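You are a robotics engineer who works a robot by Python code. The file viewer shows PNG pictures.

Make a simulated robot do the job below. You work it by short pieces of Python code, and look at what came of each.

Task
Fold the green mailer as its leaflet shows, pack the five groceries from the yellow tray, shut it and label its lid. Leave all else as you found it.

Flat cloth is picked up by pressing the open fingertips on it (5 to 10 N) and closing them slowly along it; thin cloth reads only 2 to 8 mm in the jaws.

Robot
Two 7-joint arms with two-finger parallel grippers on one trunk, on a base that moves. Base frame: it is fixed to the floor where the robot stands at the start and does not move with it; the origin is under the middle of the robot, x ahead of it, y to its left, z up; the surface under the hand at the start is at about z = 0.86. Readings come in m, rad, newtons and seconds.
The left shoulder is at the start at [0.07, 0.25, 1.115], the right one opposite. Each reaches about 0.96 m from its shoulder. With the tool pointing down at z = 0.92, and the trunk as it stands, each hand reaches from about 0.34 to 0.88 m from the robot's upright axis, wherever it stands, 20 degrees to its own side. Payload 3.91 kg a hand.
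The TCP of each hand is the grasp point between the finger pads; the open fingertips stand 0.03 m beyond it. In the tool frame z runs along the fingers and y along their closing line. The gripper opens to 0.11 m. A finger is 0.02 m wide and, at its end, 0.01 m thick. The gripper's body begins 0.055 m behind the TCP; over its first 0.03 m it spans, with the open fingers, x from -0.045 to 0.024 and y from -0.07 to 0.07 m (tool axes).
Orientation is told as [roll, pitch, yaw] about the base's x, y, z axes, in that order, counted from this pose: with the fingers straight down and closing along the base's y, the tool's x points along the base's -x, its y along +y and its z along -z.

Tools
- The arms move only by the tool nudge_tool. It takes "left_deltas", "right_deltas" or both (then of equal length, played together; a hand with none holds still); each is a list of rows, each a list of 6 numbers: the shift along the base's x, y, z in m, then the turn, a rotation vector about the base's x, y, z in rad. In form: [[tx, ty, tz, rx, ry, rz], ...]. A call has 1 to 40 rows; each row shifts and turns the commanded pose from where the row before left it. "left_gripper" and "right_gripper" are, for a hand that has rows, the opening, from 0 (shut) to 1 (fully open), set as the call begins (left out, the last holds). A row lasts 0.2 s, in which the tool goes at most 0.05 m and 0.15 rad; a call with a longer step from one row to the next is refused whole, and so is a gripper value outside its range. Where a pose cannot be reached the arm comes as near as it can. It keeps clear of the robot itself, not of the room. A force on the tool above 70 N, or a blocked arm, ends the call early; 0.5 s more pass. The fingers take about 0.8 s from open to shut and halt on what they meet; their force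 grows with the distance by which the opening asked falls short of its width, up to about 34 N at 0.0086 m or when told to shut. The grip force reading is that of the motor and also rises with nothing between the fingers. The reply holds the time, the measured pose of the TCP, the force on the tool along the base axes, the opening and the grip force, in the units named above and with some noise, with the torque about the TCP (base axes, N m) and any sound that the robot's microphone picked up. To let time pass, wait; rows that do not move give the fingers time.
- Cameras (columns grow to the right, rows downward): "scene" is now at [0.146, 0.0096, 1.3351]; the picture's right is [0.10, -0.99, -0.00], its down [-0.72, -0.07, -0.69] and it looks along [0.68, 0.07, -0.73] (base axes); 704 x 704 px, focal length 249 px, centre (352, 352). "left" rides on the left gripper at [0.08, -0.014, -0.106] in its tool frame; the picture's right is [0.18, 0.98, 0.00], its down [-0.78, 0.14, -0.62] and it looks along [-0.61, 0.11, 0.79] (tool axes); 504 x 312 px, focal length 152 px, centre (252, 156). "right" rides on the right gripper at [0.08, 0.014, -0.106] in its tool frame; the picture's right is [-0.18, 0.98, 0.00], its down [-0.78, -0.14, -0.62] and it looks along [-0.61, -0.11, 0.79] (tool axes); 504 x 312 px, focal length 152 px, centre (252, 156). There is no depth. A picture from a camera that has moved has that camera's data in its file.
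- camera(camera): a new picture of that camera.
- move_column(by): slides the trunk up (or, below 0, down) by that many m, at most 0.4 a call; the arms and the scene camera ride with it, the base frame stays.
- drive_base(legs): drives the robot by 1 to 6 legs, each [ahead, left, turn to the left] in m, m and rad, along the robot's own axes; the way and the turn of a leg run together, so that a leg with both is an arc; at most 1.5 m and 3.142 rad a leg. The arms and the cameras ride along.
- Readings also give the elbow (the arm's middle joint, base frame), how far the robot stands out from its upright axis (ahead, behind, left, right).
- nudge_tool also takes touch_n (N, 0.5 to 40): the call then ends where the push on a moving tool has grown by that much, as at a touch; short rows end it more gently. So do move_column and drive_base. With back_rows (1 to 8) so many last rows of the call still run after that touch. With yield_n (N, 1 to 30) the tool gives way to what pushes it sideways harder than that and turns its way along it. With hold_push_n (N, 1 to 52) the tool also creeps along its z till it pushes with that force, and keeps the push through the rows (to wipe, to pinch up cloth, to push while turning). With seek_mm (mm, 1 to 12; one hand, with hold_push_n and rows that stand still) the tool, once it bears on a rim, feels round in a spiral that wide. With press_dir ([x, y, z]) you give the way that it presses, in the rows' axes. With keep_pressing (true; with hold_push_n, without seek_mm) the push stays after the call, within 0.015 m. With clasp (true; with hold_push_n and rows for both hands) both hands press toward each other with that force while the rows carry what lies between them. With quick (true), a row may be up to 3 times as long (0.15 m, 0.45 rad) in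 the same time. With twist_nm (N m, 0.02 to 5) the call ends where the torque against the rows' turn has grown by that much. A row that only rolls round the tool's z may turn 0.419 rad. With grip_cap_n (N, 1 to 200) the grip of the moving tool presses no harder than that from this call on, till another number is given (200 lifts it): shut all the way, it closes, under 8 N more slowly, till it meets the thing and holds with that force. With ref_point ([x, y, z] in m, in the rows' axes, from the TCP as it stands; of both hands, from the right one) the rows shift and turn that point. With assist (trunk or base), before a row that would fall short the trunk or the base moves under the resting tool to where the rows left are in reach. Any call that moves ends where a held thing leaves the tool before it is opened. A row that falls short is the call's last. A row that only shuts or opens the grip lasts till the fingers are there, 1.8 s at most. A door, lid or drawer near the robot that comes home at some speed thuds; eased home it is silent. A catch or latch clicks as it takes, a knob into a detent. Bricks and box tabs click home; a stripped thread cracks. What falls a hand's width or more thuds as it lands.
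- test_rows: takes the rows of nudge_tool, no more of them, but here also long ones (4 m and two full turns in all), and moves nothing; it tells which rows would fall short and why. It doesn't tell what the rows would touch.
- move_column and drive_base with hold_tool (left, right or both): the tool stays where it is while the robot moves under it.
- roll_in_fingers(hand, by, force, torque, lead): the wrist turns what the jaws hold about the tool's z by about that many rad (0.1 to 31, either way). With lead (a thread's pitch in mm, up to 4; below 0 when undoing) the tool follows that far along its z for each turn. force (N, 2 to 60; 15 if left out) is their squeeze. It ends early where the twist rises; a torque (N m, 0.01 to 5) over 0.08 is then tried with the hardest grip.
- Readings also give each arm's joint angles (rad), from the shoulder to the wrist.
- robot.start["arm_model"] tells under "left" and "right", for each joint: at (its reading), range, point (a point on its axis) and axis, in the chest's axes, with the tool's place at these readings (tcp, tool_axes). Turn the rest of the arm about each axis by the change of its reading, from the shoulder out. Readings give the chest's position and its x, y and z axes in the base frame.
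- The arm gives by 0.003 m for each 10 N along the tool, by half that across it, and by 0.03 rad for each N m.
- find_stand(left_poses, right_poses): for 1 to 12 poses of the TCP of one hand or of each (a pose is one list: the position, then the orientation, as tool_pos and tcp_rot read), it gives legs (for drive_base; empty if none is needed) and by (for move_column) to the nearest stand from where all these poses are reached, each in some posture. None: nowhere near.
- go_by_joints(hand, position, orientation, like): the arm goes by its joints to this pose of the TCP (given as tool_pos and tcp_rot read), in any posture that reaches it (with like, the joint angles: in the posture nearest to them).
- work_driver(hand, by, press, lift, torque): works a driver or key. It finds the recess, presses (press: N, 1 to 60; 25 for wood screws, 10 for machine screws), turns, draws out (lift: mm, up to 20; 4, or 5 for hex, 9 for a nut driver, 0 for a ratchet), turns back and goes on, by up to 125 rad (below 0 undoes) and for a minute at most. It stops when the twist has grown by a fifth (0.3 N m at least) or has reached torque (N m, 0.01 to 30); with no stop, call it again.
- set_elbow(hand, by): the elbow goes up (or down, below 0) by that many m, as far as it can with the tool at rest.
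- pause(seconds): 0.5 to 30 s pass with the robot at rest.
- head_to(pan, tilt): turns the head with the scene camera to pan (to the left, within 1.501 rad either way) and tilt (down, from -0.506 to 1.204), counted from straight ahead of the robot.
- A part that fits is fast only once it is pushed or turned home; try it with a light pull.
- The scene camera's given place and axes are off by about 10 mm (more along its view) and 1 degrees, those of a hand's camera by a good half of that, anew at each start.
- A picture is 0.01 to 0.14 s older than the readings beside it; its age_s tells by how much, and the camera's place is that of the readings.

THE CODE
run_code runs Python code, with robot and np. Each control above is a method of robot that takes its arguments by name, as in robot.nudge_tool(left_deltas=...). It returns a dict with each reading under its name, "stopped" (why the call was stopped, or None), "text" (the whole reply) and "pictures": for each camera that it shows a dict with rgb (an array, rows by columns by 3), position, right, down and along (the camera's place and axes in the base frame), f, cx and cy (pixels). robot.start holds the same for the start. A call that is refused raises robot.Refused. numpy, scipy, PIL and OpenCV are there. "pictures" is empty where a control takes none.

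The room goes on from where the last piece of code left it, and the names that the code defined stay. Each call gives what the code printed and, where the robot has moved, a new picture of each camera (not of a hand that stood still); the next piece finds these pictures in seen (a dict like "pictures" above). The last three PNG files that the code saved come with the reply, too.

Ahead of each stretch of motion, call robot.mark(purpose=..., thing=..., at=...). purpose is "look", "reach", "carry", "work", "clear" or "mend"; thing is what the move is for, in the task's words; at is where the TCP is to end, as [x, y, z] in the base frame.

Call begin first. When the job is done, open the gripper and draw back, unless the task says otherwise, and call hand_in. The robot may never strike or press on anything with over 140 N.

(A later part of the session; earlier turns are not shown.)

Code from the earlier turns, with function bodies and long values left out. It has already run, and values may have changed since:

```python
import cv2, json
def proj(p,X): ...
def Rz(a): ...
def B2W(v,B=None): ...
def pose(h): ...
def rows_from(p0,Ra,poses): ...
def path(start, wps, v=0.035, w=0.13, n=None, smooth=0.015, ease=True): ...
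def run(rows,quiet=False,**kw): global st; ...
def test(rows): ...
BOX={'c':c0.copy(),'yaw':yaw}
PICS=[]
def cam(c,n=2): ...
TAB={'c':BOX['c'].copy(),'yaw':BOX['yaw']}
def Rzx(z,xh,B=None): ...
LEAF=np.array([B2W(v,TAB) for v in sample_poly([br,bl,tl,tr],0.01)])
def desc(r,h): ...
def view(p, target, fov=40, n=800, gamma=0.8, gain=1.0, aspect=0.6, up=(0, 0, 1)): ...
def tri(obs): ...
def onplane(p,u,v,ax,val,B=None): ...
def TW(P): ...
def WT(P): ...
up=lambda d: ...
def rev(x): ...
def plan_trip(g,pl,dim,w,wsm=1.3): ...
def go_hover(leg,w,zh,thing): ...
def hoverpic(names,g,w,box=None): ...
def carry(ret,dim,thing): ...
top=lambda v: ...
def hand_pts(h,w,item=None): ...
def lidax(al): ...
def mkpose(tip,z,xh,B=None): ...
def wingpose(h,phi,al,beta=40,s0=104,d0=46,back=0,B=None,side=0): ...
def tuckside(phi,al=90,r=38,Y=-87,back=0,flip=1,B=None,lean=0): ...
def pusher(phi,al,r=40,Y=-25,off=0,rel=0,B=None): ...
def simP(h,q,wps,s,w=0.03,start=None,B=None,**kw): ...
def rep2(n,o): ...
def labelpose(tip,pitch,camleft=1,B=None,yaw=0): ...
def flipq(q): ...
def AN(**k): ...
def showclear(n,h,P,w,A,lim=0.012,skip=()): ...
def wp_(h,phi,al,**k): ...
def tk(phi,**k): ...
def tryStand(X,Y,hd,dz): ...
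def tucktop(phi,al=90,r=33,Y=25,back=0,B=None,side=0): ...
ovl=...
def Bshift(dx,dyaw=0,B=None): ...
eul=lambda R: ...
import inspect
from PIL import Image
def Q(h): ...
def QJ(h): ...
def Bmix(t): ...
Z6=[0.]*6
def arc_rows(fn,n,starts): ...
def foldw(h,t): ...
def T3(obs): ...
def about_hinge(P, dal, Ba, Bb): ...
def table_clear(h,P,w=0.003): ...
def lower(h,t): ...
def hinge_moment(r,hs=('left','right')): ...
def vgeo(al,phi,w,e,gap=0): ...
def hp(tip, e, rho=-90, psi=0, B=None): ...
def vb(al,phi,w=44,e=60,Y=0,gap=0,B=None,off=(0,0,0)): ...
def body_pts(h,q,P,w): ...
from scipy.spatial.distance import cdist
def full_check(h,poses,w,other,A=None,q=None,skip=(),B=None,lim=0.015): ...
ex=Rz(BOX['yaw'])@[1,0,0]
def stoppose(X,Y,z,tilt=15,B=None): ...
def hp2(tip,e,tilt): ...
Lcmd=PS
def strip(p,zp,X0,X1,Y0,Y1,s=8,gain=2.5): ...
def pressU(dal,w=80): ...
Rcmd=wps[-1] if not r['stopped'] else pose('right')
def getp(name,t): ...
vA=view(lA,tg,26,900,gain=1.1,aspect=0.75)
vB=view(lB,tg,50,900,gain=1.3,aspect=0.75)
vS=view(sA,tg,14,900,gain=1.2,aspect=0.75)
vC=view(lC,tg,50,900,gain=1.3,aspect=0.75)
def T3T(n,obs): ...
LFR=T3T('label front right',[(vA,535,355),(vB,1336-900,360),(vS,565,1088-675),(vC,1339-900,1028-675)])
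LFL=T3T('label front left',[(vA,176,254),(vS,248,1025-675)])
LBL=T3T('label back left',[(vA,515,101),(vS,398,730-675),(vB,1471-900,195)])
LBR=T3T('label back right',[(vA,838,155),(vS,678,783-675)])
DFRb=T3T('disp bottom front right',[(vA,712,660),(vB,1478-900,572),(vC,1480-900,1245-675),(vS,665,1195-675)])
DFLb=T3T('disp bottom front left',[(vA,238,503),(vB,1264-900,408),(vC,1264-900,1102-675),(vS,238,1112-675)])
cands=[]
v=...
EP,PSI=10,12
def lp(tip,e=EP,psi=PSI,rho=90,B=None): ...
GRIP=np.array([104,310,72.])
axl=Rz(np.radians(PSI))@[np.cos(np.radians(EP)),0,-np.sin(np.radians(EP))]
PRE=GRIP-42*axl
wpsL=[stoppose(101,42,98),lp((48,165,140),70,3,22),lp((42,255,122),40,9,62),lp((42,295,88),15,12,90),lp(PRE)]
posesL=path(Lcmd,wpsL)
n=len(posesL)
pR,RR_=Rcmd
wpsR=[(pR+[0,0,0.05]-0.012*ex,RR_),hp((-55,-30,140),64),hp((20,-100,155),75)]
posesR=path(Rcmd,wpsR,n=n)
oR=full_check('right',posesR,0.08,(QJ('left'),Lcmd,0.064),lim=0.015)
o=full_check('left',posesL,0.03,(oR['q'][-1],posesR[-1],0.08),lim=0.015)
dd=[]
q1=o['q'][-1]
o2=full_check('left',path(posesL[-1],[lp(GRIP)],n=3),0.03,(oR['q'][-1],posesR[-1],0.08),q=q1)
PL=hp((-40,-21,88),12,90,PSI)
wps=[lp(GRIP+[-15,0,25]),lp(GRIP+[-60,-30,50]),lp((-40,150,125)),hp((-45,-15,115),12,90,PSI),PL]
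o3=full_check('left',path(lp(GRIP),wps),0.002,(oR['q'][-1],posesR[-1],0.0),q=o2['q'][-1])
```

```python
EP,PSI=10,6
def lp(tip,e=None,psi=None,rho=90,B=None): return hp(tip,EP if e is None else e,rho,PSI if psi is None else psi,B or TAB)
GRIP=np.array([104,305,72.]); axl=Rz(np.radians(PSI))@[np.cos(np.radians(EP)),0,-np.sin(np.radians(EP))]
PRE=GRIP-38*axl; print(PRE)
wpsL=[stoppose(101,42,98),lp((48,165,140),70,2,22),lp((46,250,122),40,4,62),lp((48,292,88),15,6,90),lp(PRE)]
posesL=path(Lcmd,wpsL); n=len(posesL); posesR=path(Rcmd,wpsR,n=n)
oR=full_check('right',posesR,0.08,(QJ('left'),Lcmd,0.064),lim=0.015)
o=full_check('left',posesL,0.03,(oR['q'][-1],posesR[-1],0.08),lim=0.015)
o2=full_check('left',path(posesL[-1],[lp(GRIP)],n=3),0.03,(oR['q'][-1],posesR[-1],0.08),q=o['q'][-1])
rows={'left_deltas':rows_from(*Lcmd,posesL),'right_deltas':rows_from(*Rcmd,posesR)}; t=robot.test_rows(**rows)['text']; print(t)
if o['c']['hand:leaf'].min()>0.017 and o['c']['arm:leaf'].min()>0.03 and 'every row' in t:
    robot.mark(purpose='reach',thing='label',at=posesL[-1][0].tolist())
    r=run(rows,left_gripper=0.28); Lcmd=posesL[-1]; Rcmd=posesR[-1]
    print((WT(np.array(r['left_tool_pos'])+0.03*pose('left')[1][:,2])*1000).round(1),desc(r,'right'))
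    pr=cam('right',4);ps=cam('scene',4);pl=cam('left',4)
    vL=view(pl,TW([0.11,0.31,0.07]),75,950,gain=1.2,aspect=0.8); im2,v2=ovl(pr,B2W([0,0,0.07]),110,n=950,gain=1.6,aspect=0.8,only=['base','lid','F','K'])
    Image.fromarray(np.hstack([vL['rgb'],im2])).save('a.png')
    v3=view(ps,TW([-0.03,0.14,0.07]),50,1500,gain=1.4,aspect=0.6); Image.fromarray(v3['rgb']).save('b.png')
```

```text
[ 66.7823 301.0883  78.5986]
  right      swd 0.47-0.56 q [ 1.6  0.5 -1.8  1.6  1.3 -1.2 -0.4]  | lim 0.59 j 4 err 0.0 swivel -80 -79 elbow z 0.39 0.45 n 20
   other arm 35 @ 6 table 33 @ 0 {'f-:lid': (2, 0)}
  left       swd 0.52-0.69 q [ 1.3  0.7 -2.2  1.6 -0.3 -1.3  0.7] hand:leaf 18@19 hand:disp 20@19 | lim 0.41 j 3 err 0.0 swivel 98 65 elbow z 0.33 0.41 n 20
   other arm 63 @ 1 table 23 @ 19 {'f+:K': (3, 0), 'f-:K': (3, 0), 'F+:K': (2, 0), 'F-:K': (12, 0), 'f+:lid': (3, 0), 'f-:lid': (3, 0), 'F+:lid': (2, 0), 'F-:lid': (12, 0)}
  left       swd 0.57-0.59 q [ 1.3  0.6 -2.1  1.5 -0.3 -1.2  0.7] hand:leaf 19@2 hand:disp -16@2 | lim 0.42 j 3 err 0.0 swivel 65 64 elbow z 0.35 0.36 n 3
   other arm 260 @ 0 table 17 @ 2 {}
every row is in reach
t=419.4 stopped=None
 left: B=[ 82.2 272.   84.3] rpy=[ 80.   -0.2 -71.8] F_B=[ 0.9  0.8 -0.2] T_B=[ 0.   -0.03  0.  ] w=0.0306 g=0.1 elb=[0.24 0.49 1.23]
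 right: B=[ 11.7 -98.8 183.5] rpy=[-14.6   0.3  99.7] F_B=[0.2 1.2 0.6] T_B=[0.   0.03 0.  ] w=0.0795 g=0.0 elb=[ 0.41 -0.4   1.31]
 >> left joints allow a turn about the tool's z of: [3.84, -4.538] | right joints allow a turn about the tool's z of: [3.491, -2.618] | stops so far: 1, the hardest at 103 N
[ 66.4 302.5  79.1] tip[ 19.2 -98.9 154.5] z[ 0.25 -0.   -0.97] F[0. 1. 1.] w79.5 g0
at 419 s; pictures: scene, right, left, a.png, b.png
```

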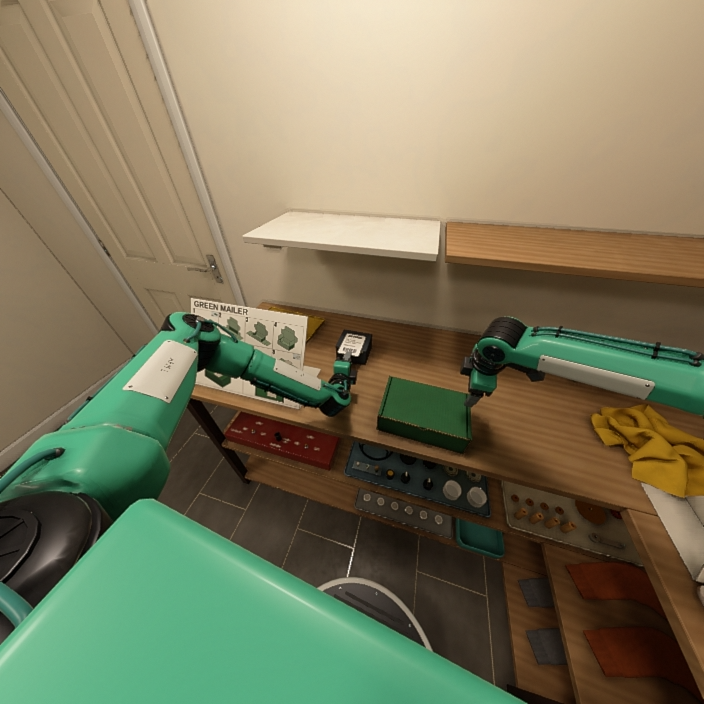

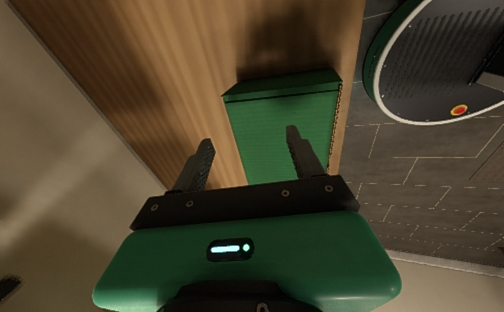

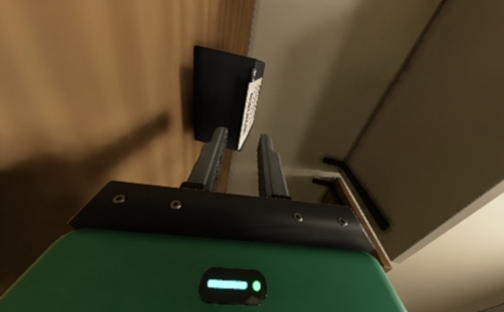

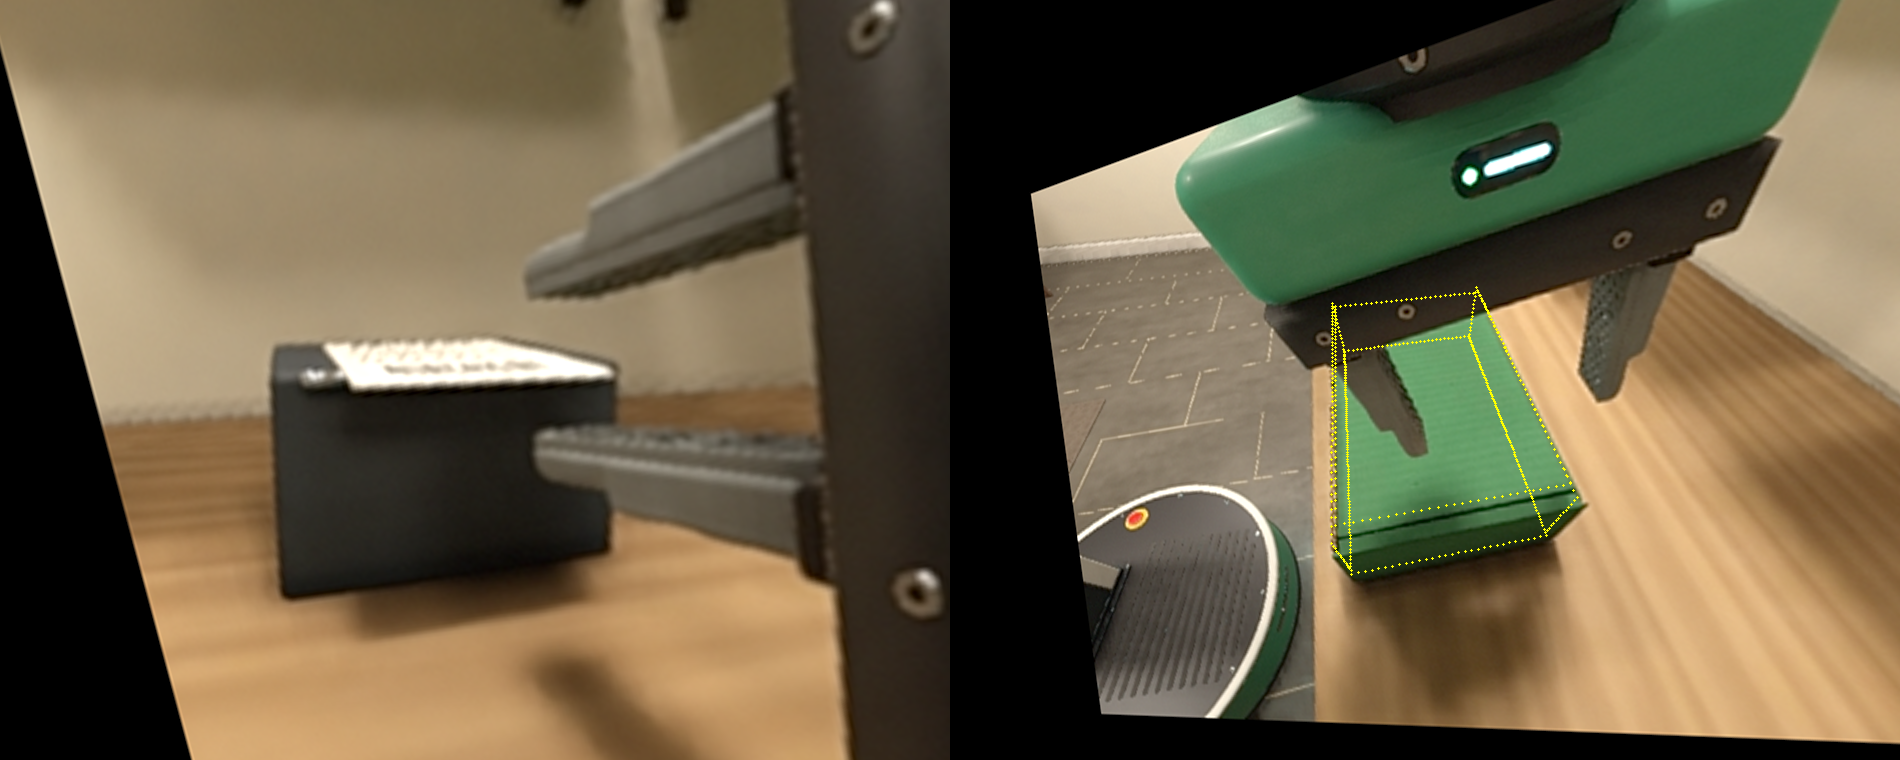

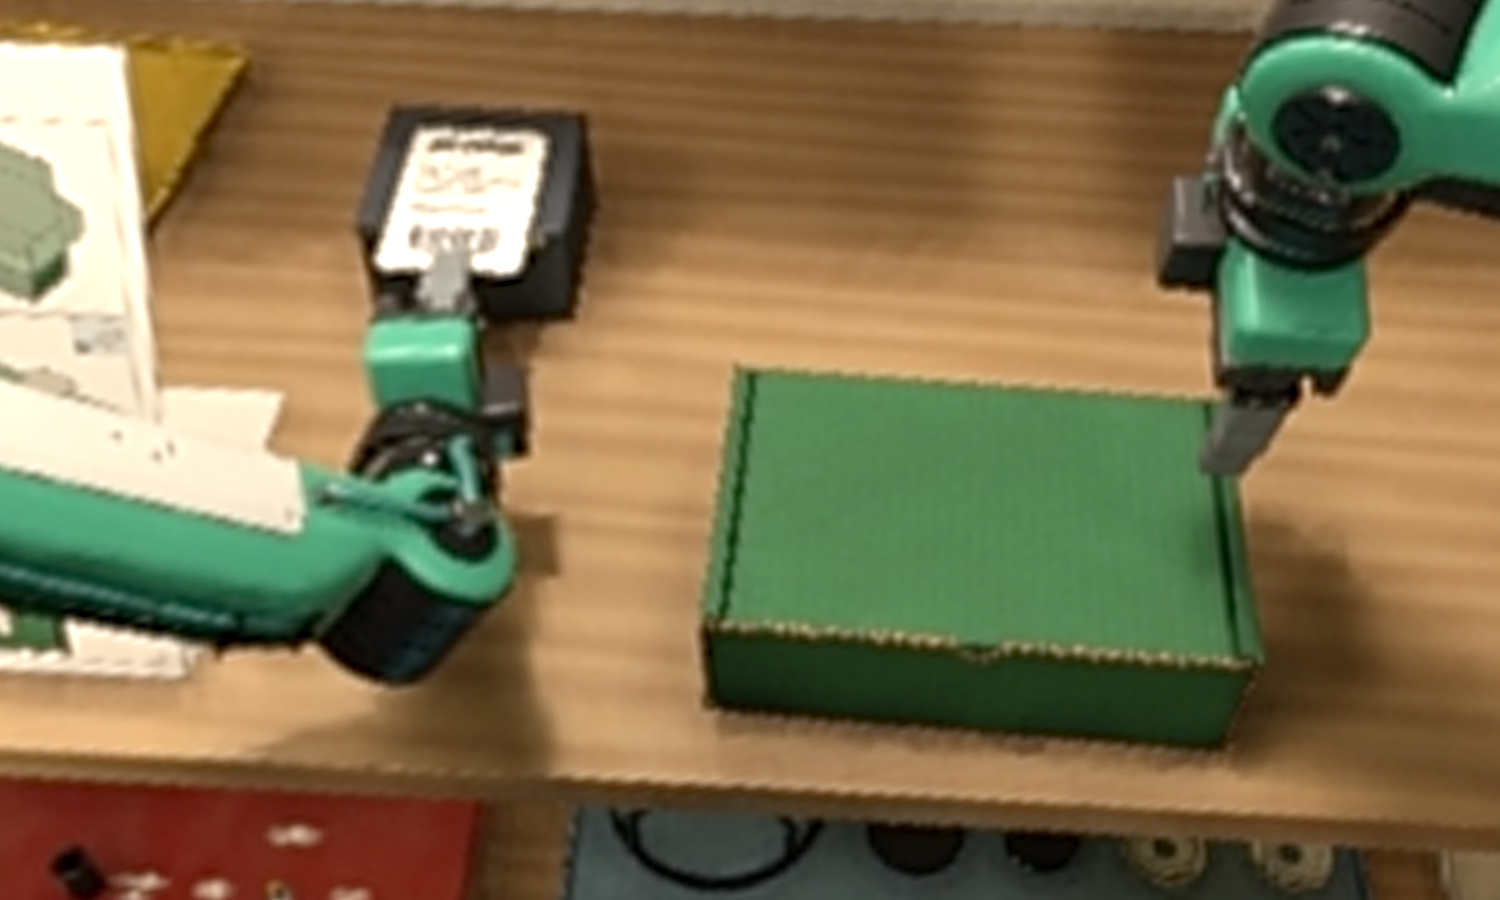

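```python
pl=cam('left',6); vL=view(pl,TW([0.11,0.31,0.07]),36,1500,gain=1.2,aspect=0.5)
Image.fromarray(vL['rgb']).save('a.png')
print((WT(pl['position'])*1000).round(1))
pr=cam('right',6); vR=view(pr,B2W([0,-0.06,0.07]),75,1500,gain=1.8,aspect=0.8,up=tuple(ex)); Image.fromarray(vR['rgb']).save('b.png')
ps=cam('scene',6); vS2=view(ps,B2W([0,0,0.05]),26,1500,gain=1.8,aspect=0.7); Image.fromarray(vS2['rgb']).save('c.png')
```

```text
[-70.5 367.1  97.1]
at 419 s; pictures: a.png, b.png, c.png
```

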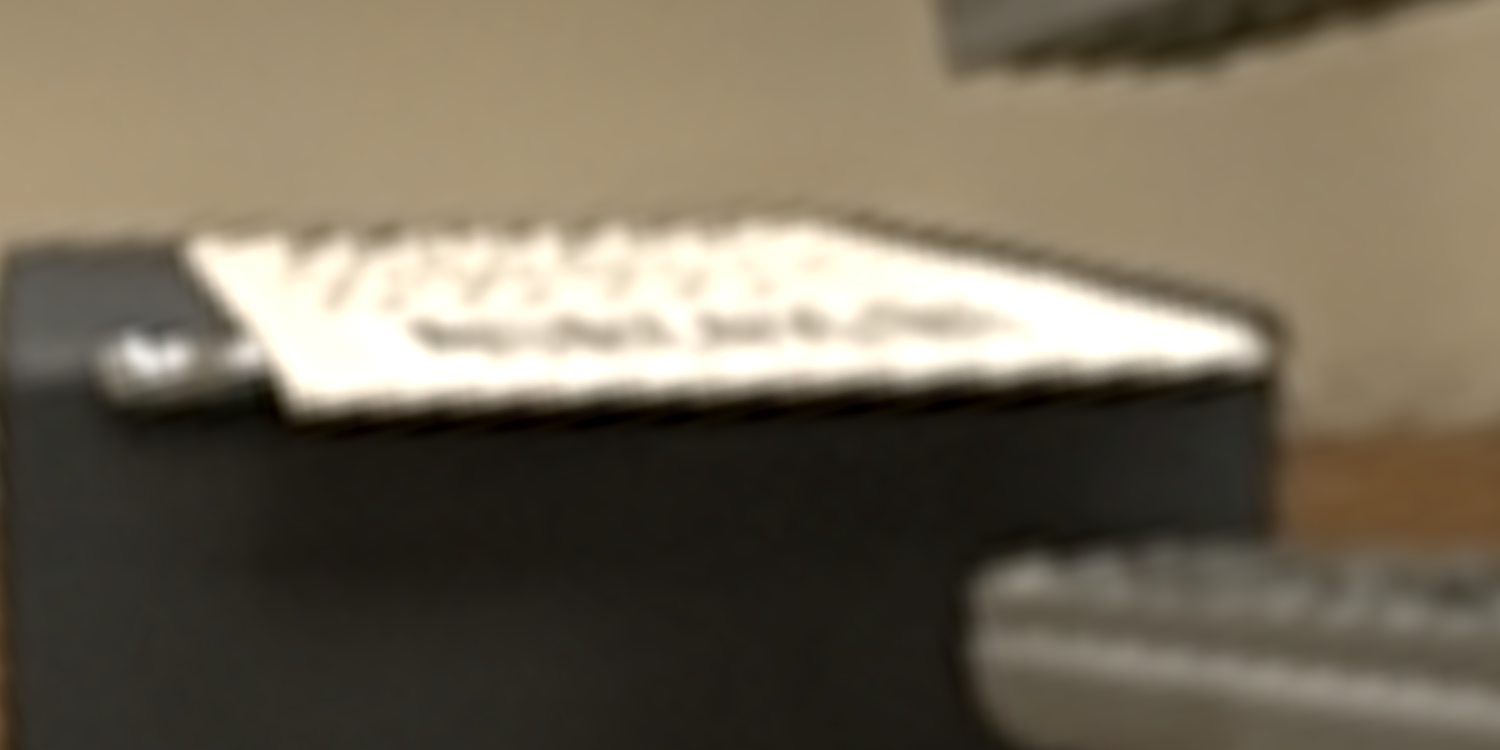

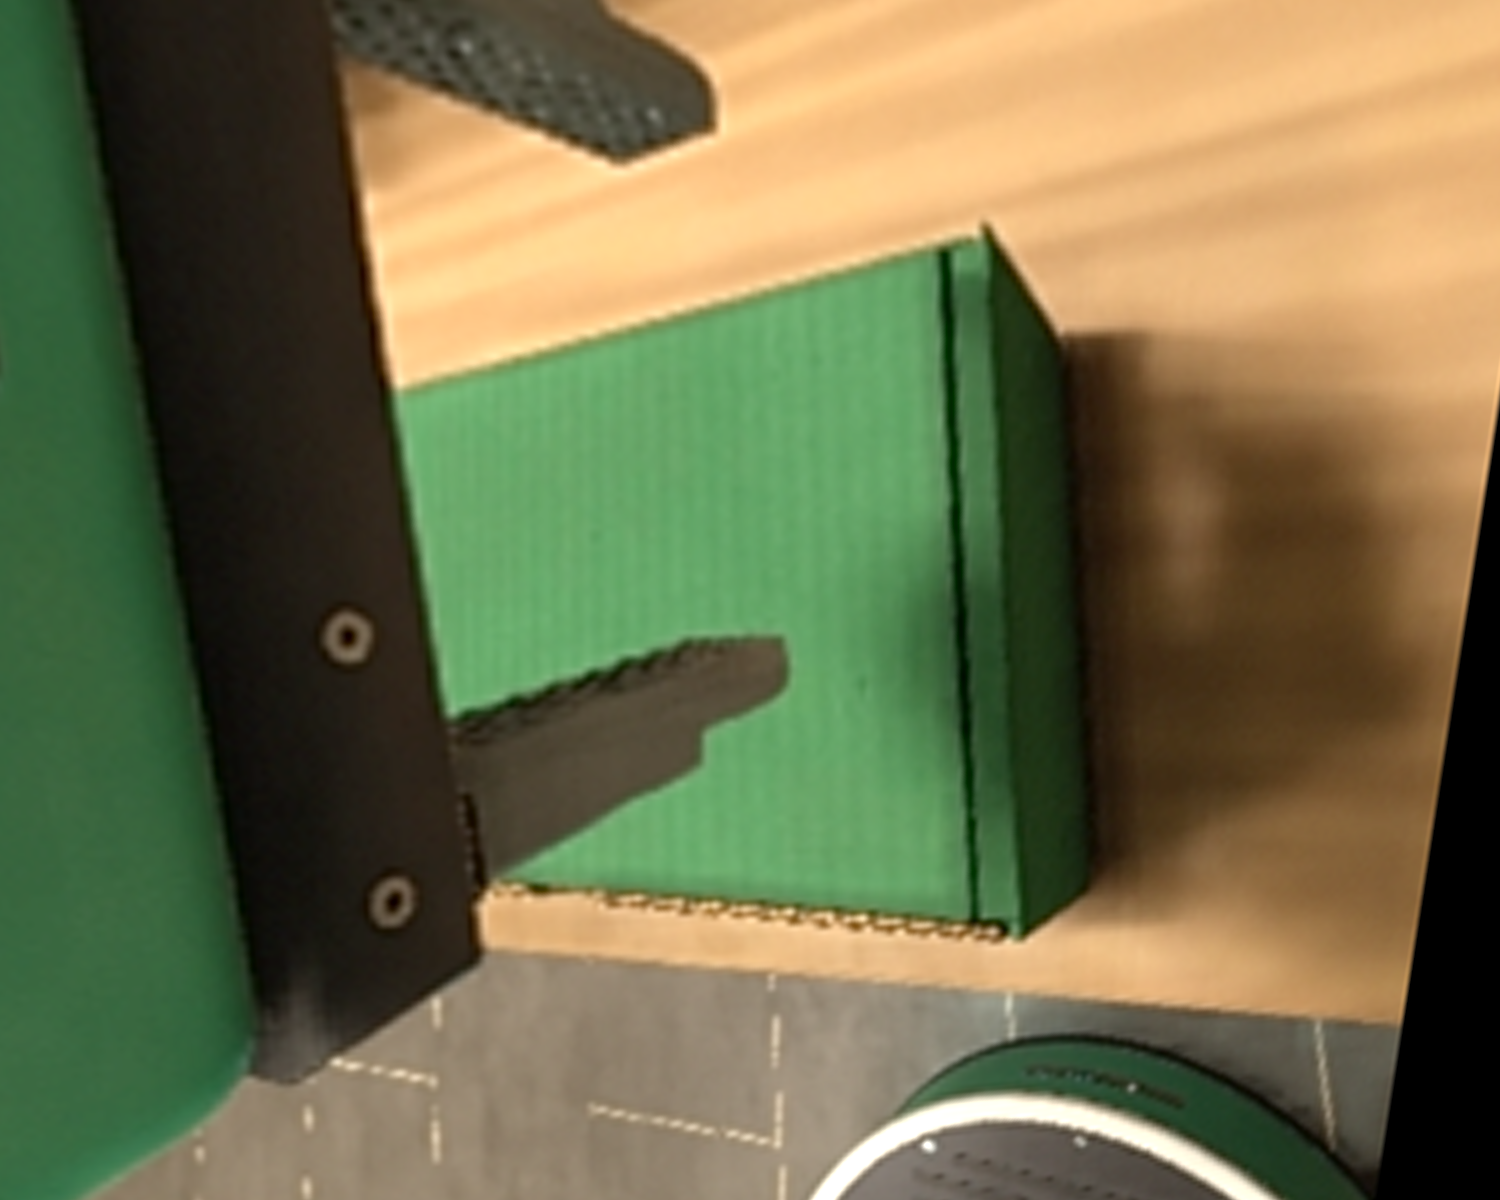

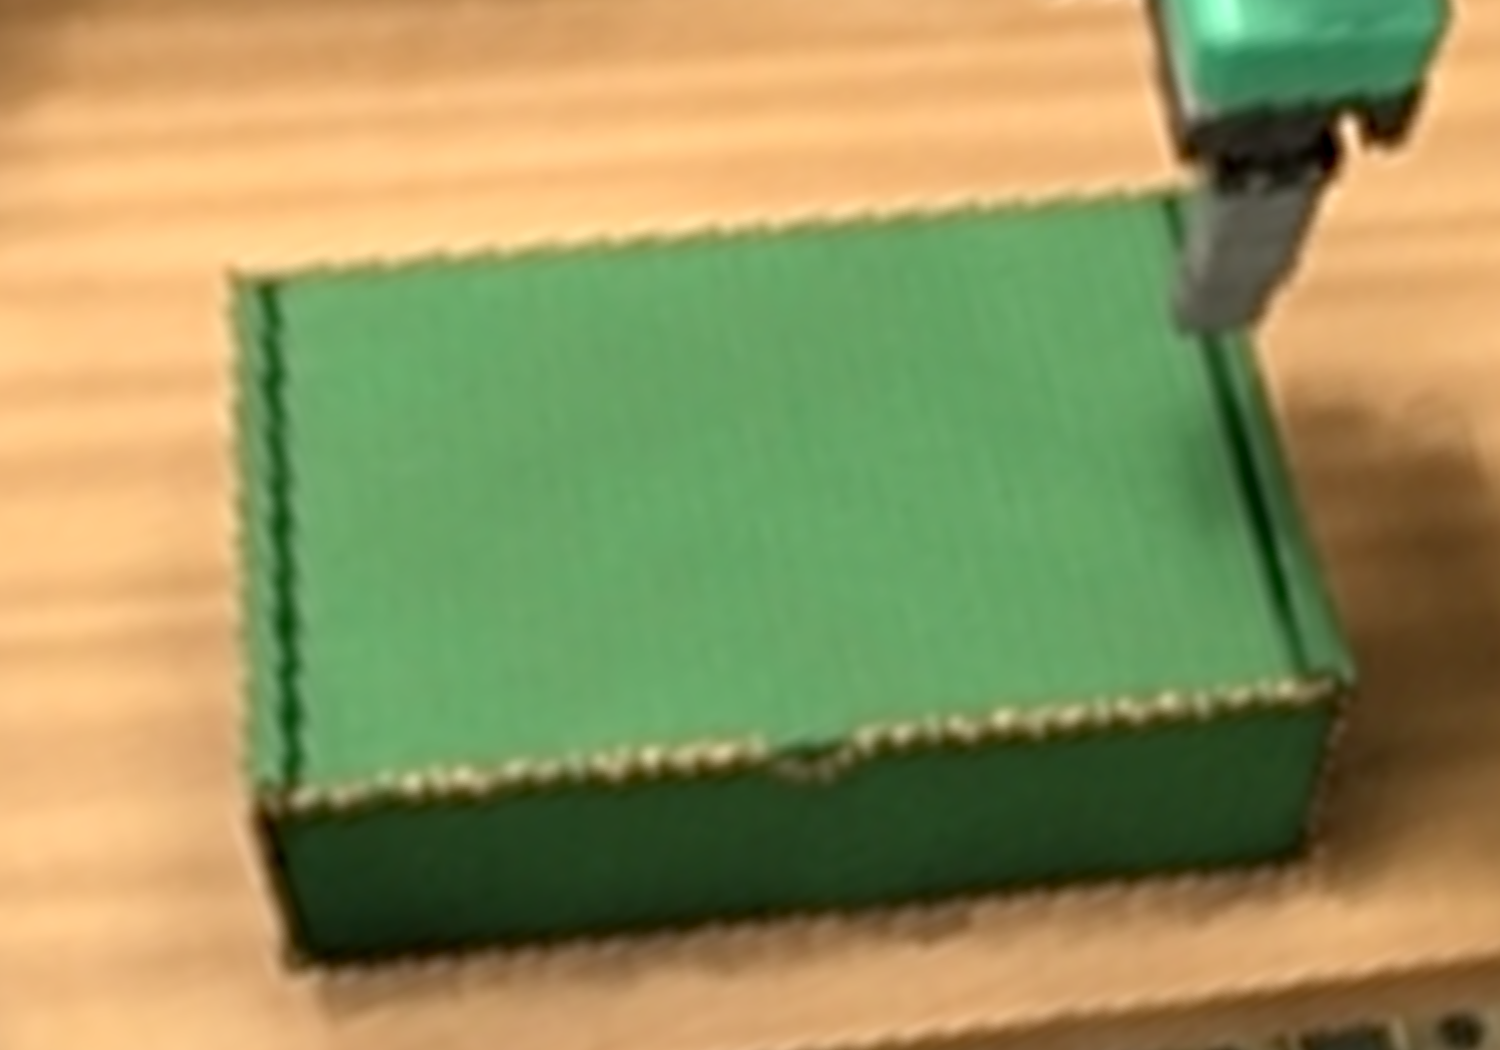

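```python
LFR=T3T('label front right',[(vA,535,355),(vB,1336-900,360),(vS,565,1088-675),(vC,1339-900,1028-675),(vL,1290,366)])
LFL=T3T('label front left',[(vA,176,254),(vS,248,1025-675),(vL,296,418)])
LBL=T3T('label back left',[(vA,515,101),(vS,398,730-675),(vB,1471-900,195),(vL,180,240)])
LBR=T3T('label back right',[(vA,838,155),(vS,678,783-675),(vL,815,220)])
print('left cam only, X=86:',(onplane(vL,296,418,0,.086)*1000).round(1),(onplane(vL,1290,366,0,.086)*1000).round(1),' X=202:',(onplane(vL,180,240,0,.202)*1000).round(1),(onplane(vL,815,220,0,.202)*1000).round(1))
print('right cam',[(onplane(vR,u,v,2,z,BOX)*1000).round(1) for u,v,z in((986,222,.076),(1024,940,.076),(1062,338,0),(1088,886,0),(942,250,.075),(975,918,.075),(398,391,.075),(545,890,.074))])
print('scene',[(onplane(vS2,u,v,2,z,BOX)*1000).round(1) for u,v,z in((230,270,.076),(252,808,.076),(1355,680,.076),(290,972,0),(1310,857,0),(812,748,.074),(1165,198,.075),(275,283,.075))])
```

```text
label front right [ 87.6 271.5  71.4] [array([-2.,  0.]), array([-2.,  6.]), array([ -2., -10.]), array([ 0., -2.]), array([13.,  9.])]
label front left [ 85.9 350.   72.1] [array([-11.,   8.]), array([ 7., -7.]), array([-1., -1.])]
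label back left [203.8 349.6  75.2] [array([-2.,  5.]), array([ 1., -1.]), array([ 0., -1.]), array([-1., -4.])]
label back right [204.2 271.4  75.5] [array([-7.,  5.]), array([ 4., -4.]), array([ 2., -2.])]
left cam only, X=86: [ 86.  349.9  72. ] [ 86.  273.7  72.4]  X=202: [202.  349.6  74.9] [202.  272.4  75.4]
right cam [array([  83.5, -126.5,   76. ]), array([ -77. , -129.5,   76. ]), array([  82.5, -127.3,    0. ]), array([ -76.4, -127.9,    0. ]), array([  79.8, -115.5,   75. ]), array([ -73.7, -118.8,   75. ]), array([78. , 71.8, 75. ]), array([-77.6,   3.3,  74. ])]
scene [array([ 74.6, 122.4,  76. ]), array([-86.4, 119.7,  76. ]), array([ -79.6, -128.7,   76. ]), array([-83.4, 119.8,   0. ]), array([ -78.9, -129. ,    0. ]), array([-83. ,  -4.6,  74. ]), array([  73.9, -114.7,   75. ]), array([ 69.9, 111.4,  75. ])]
at 419 s; pictures: none, as the robot has not moved
```

```python
BOX['c']=BOX['c']+Rz(BOX['yaw'])@[-0.0003,-0.0036,0]; BOX['yaw']+=np.radians(1.0); print((WT(BOX['c'])*1000).round(1),np.degrees(BOX['yaw']-TAB['yaw']))
ex=Rz(BOX['yaw'])@[1,0,0]; ey=Rz(BOX['yaw'])@[0,1,0]
GRIP=np.array([105,305,75.]); PG=lp(GRIP,e=8)
robot.mark(purpose='reach',thing='label',at=PG[0].tolist())
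r=run({'left_deltas':rows_from(*Lcmd,path(Lcmd,[PG],n=4))},quiet=True); Lcmd=PG
F=np.array(r['left_ft_force']); print(F,(WT(np.array(r['left_tool_pos'])+0.03*pose('left')[1][:,2])*1000).round(1))
p1=cam('left',3); v1=view(p1,TW([0.11,0.31,0.07]),60,950,gain=1.2,aspect=0.7)
if np.linalg.norm(F)<3 and not r['stopped']:
    r=run({'left_deltas':[Z6]},left_gripper=0)
p2=cam('left',3); v2=view(p2,TW([0.11,0.31,0.07]),60,950,gain=1.2,aspect=0.7)
Image.fromarray(np.hstack([v1['rgb'],v2['rgb']])).save('a.png')
ps=cam('scene',3); v3=view(ps,TW([0.12,0.31,0.07]),20,900,gain=1.2,aspect=0.8); Image.fromarray(v3['rgb']).save('b.png')
```

```text
[-59.1  28.3   0. ] -1.8569551238018034
[ 0.4  0.1 -1. ] [103.7 305.5  76. ]
t=422.0 stopped=None
 left: B=[124.5 278.2  80.5] rpy=[ 82.3   0.3 -72. ] F_B=[ 0.6 -0.6  1.3] T_B=[ 0.15 -0.09 -0.01] w=0.0002 g=33.9 elb=[0.25 0.47 1.22]
 right: B=[ 10.3 -95.6 183.6] rpy=[-14.7   0.3  99.7] F_B=[0.1 0.1 0.2] T_B=[-0.01 -0.01  0.01] w=0.0795 g=0.0 elb=[ 0.4  -0.4   1.32]
 >> left joints allow a turn about the tool's z of: [4.014, -4.538] | stops so far: 1, the hardest at 103 N
at 422 s; pictures: scene, left, a.png, b.png
```

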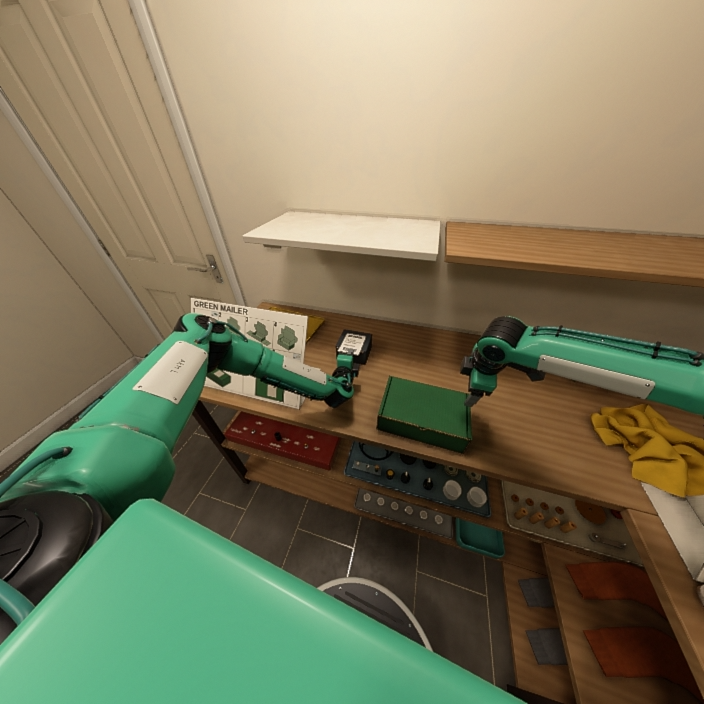

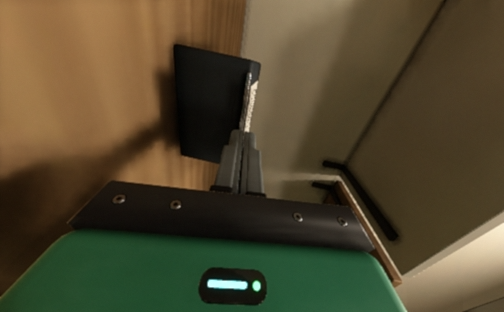

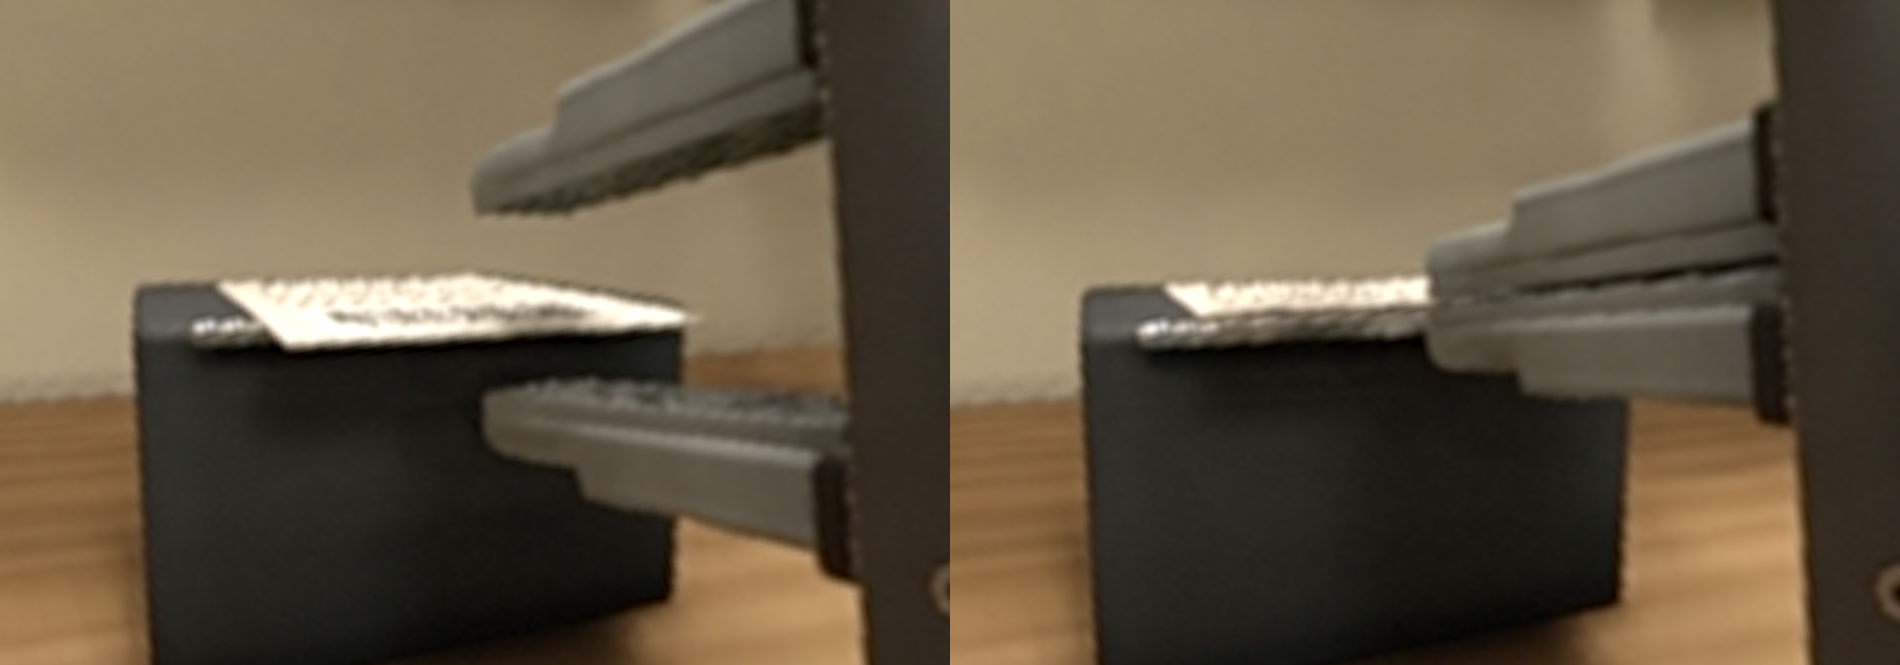

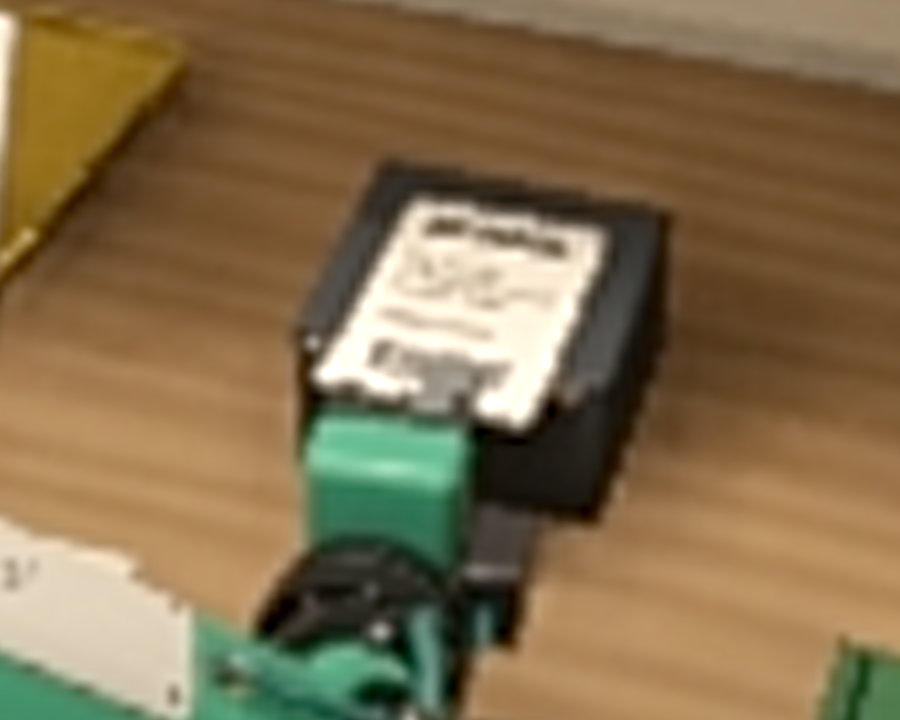

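```python
HS=[(2.5,0.1),(6,0.6),(11,1.9),(17,4.2),(24,7),(32,10),(41,13.7),(50,17.8),(59,22),(68,25),(78,27),(88,27)]
poses=[lp(GRIP+[x,0,h],e=8) for h,x in HS]
o=full_check('left',poses,0.002,(QJ('right'),Rcmd,0.08))
robot.mark(purpose='carry',thing='label',at=poses[-1][0].tolist())
r=run({'left_deltas':rows_from(*Lcmd,poses)},touch_n=7); Lcmd=poses[-1] if not r['stopped'] else pose('left')
tipT=WT(np.array(r['left_tool_pos'])+0.03*pose('left')[1][:,2]); print((tipT*1000).round(1))
p2=cam('left',3); v2=view(p2,TW(tipT+[0.03,0,-0.02]),80,950,gain=1.3,aspect=0.8)
pr=cam('right',3); v4=view(pr,TW([0.14,0.31,0.12]),35,950,gain=1.3,aspect=0.8)
Image.fromarray(np.hstack([v2['rgb'],v4['rgb']])).save('a.png')
ps=cam('scene',3); v3=view(ps,TW([0.14,0.31,0.11]),20,900,gain=1.2,aspect=0.9); Image.fromarray(v3['rgb']).save('b.png')
```

```text
left       swd 0.57-0.59 q [ 1.5  0.7 -2.1  1.6 -0.2 -1.1  0.6] hand:leaf 19@0 hand:disp -0@0 | lim 0.41 j 3 err 0.1 swivel 64 66 elbow z 0.35 0.4 n 12
   other arm 244 @ 11 table 19 @ 0 {}
t=426.3 stopped=None
 left: B=[151.2 278.4 167.2] rpy=[ 82.1   0.3 -71.8] F_B=[ 0.7 -0.5  0.4] T_B=[ 0.01 -0.    0.04] w=0.0002 g=34.4 elb=[0.25 0.49 1.27]
 right: B=[ 10.5 -95.6 183.5] rpy=[-14.7   0.3  99.7] F_B=[-0.3  0.9  1. ] T_B=[ 0.02 -0.01  0.03] w=0.0795 g=0.0 elb=[ 0.4  -0.4   1.32]
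 >> left joints allow a turn about the tool's z of: [3.84, -4.538] | stops so far: 1, the hardest at 103 N
[130.6 304.7 163.1]
at 426 s; pictures: scene, left, a.png, b.png
```

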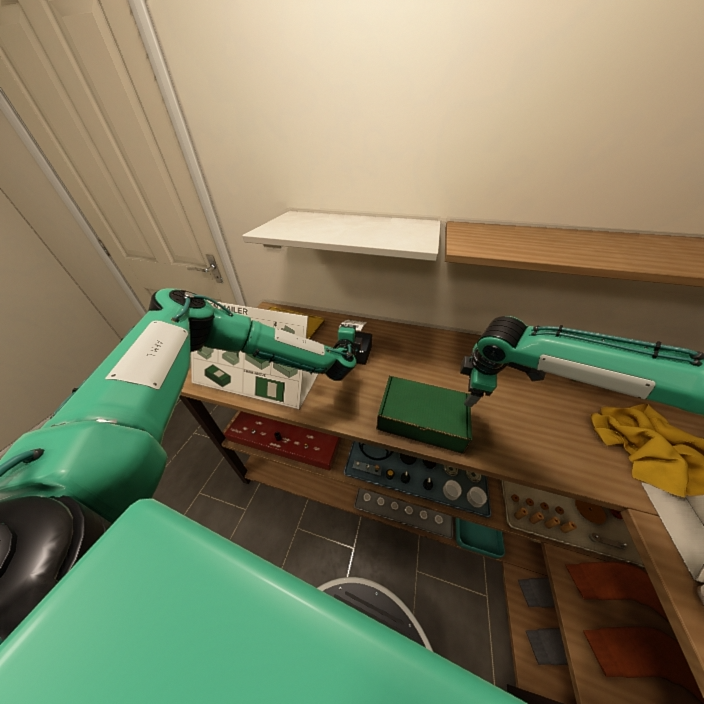

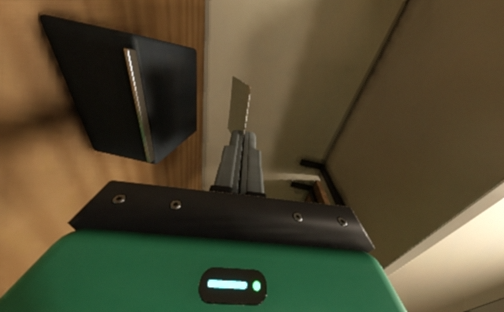

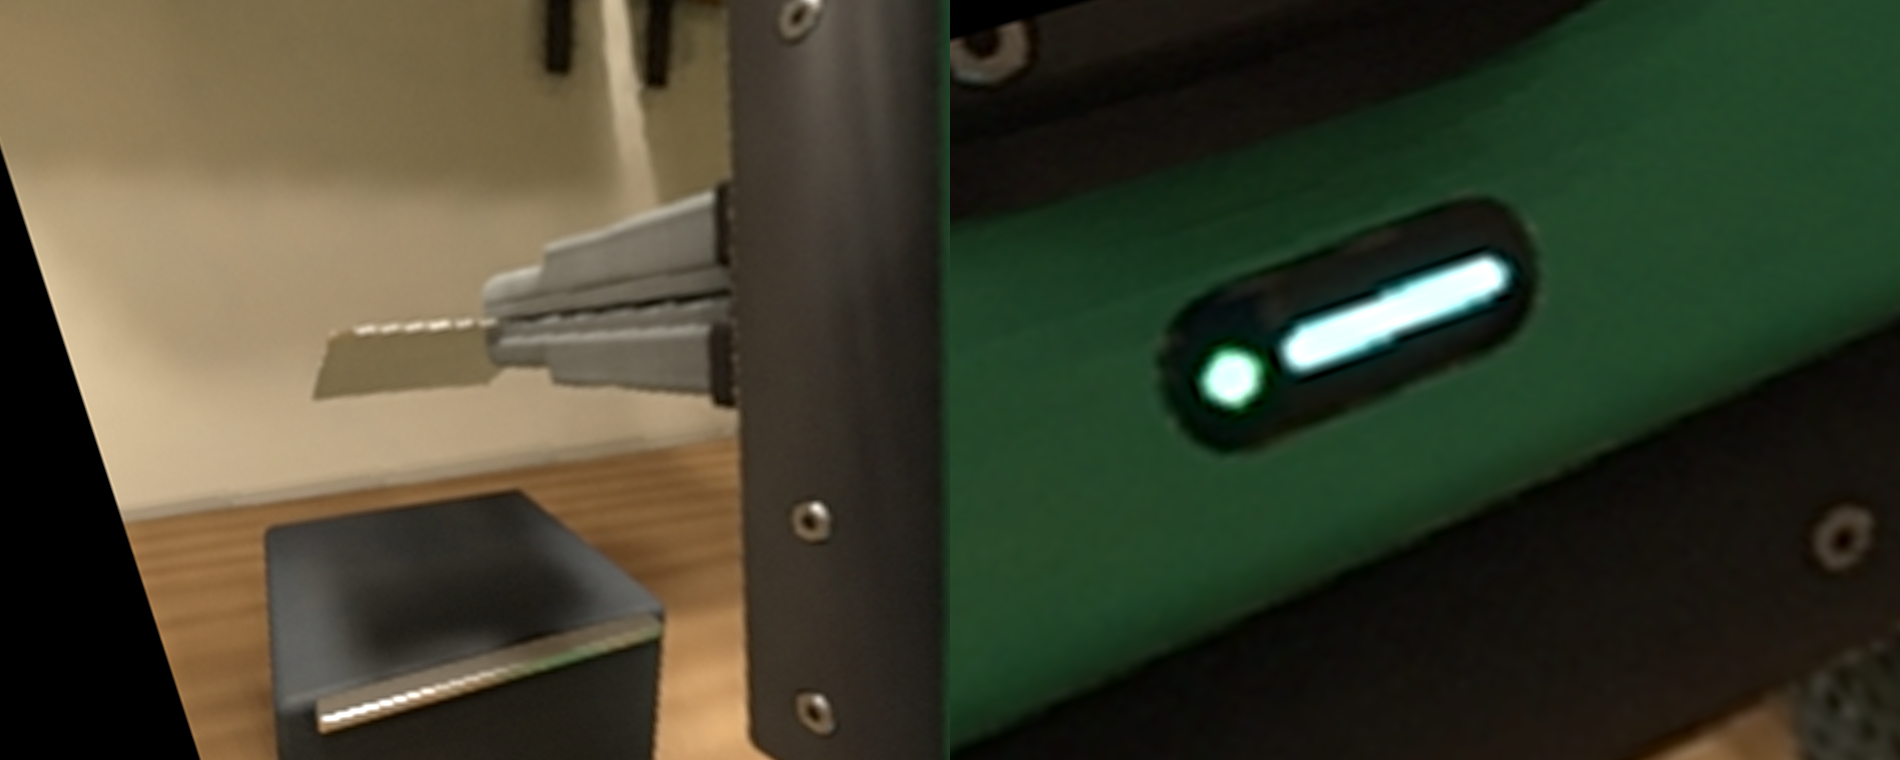

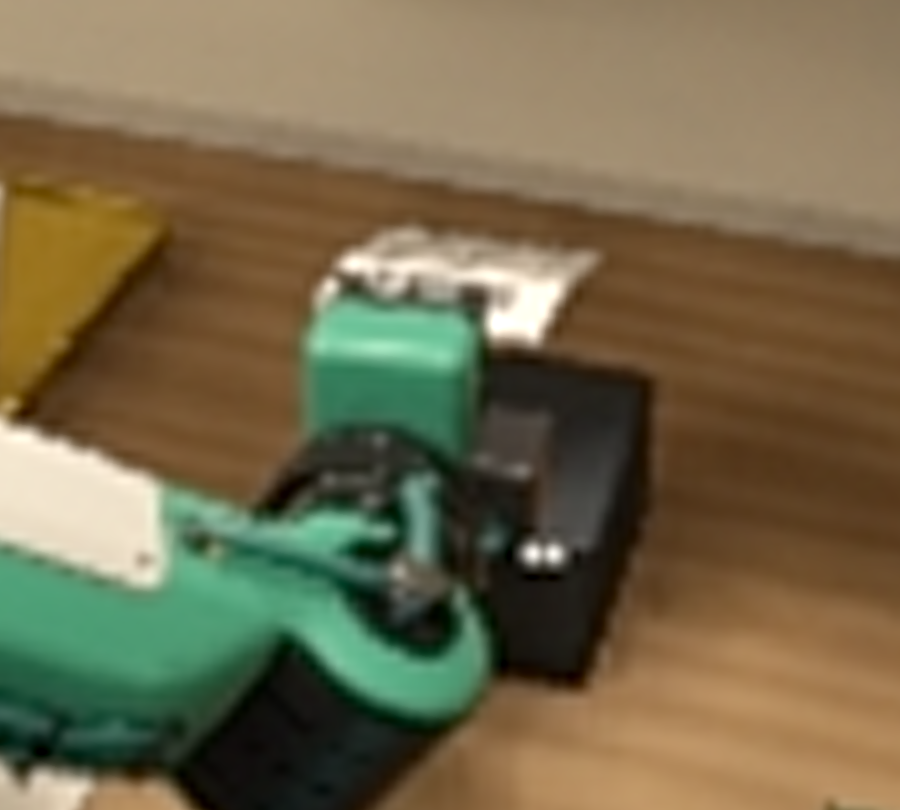

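```python
p2=cam('left',6); ps=cam('scene',6)
v2=view(p2,TW(tipT+[0.05,0,-0.015]),30,1400,gain=1.5,aspect=0.45); v3=view(ps,TW([0.17,0.31,0.14]),11,1400,gain=1.2,aspect=0.55)
Image.fromarray(np.vstack([v2['rgb'],v3['rgb']])).save('a.png'); print(v2['rgb'].shape)
# is the dispenser where it was?
for X in (DFRb,DFLb): print(proj(view(p2,TW(tipT+[0.03,0,-0.02]),80,950,aspect=0.8),X))
vd=view(p2,TW([0.15,0.31,0.04]),60,900,gain=1.6,aspect=0.8); im=vd['rgb']
for X in (DFRb,DFLb): cv2.circle(im,tuple(int(a) for a in proj(vd,X)),4,(255,255,0),1)
Image.fromarray(im).save('b.png')
```

```text
(630, 1400, 3)
[649.7417 794.2258]
[299.8109 943.9227]
at 426 s; pictures: a.png, b.png
```

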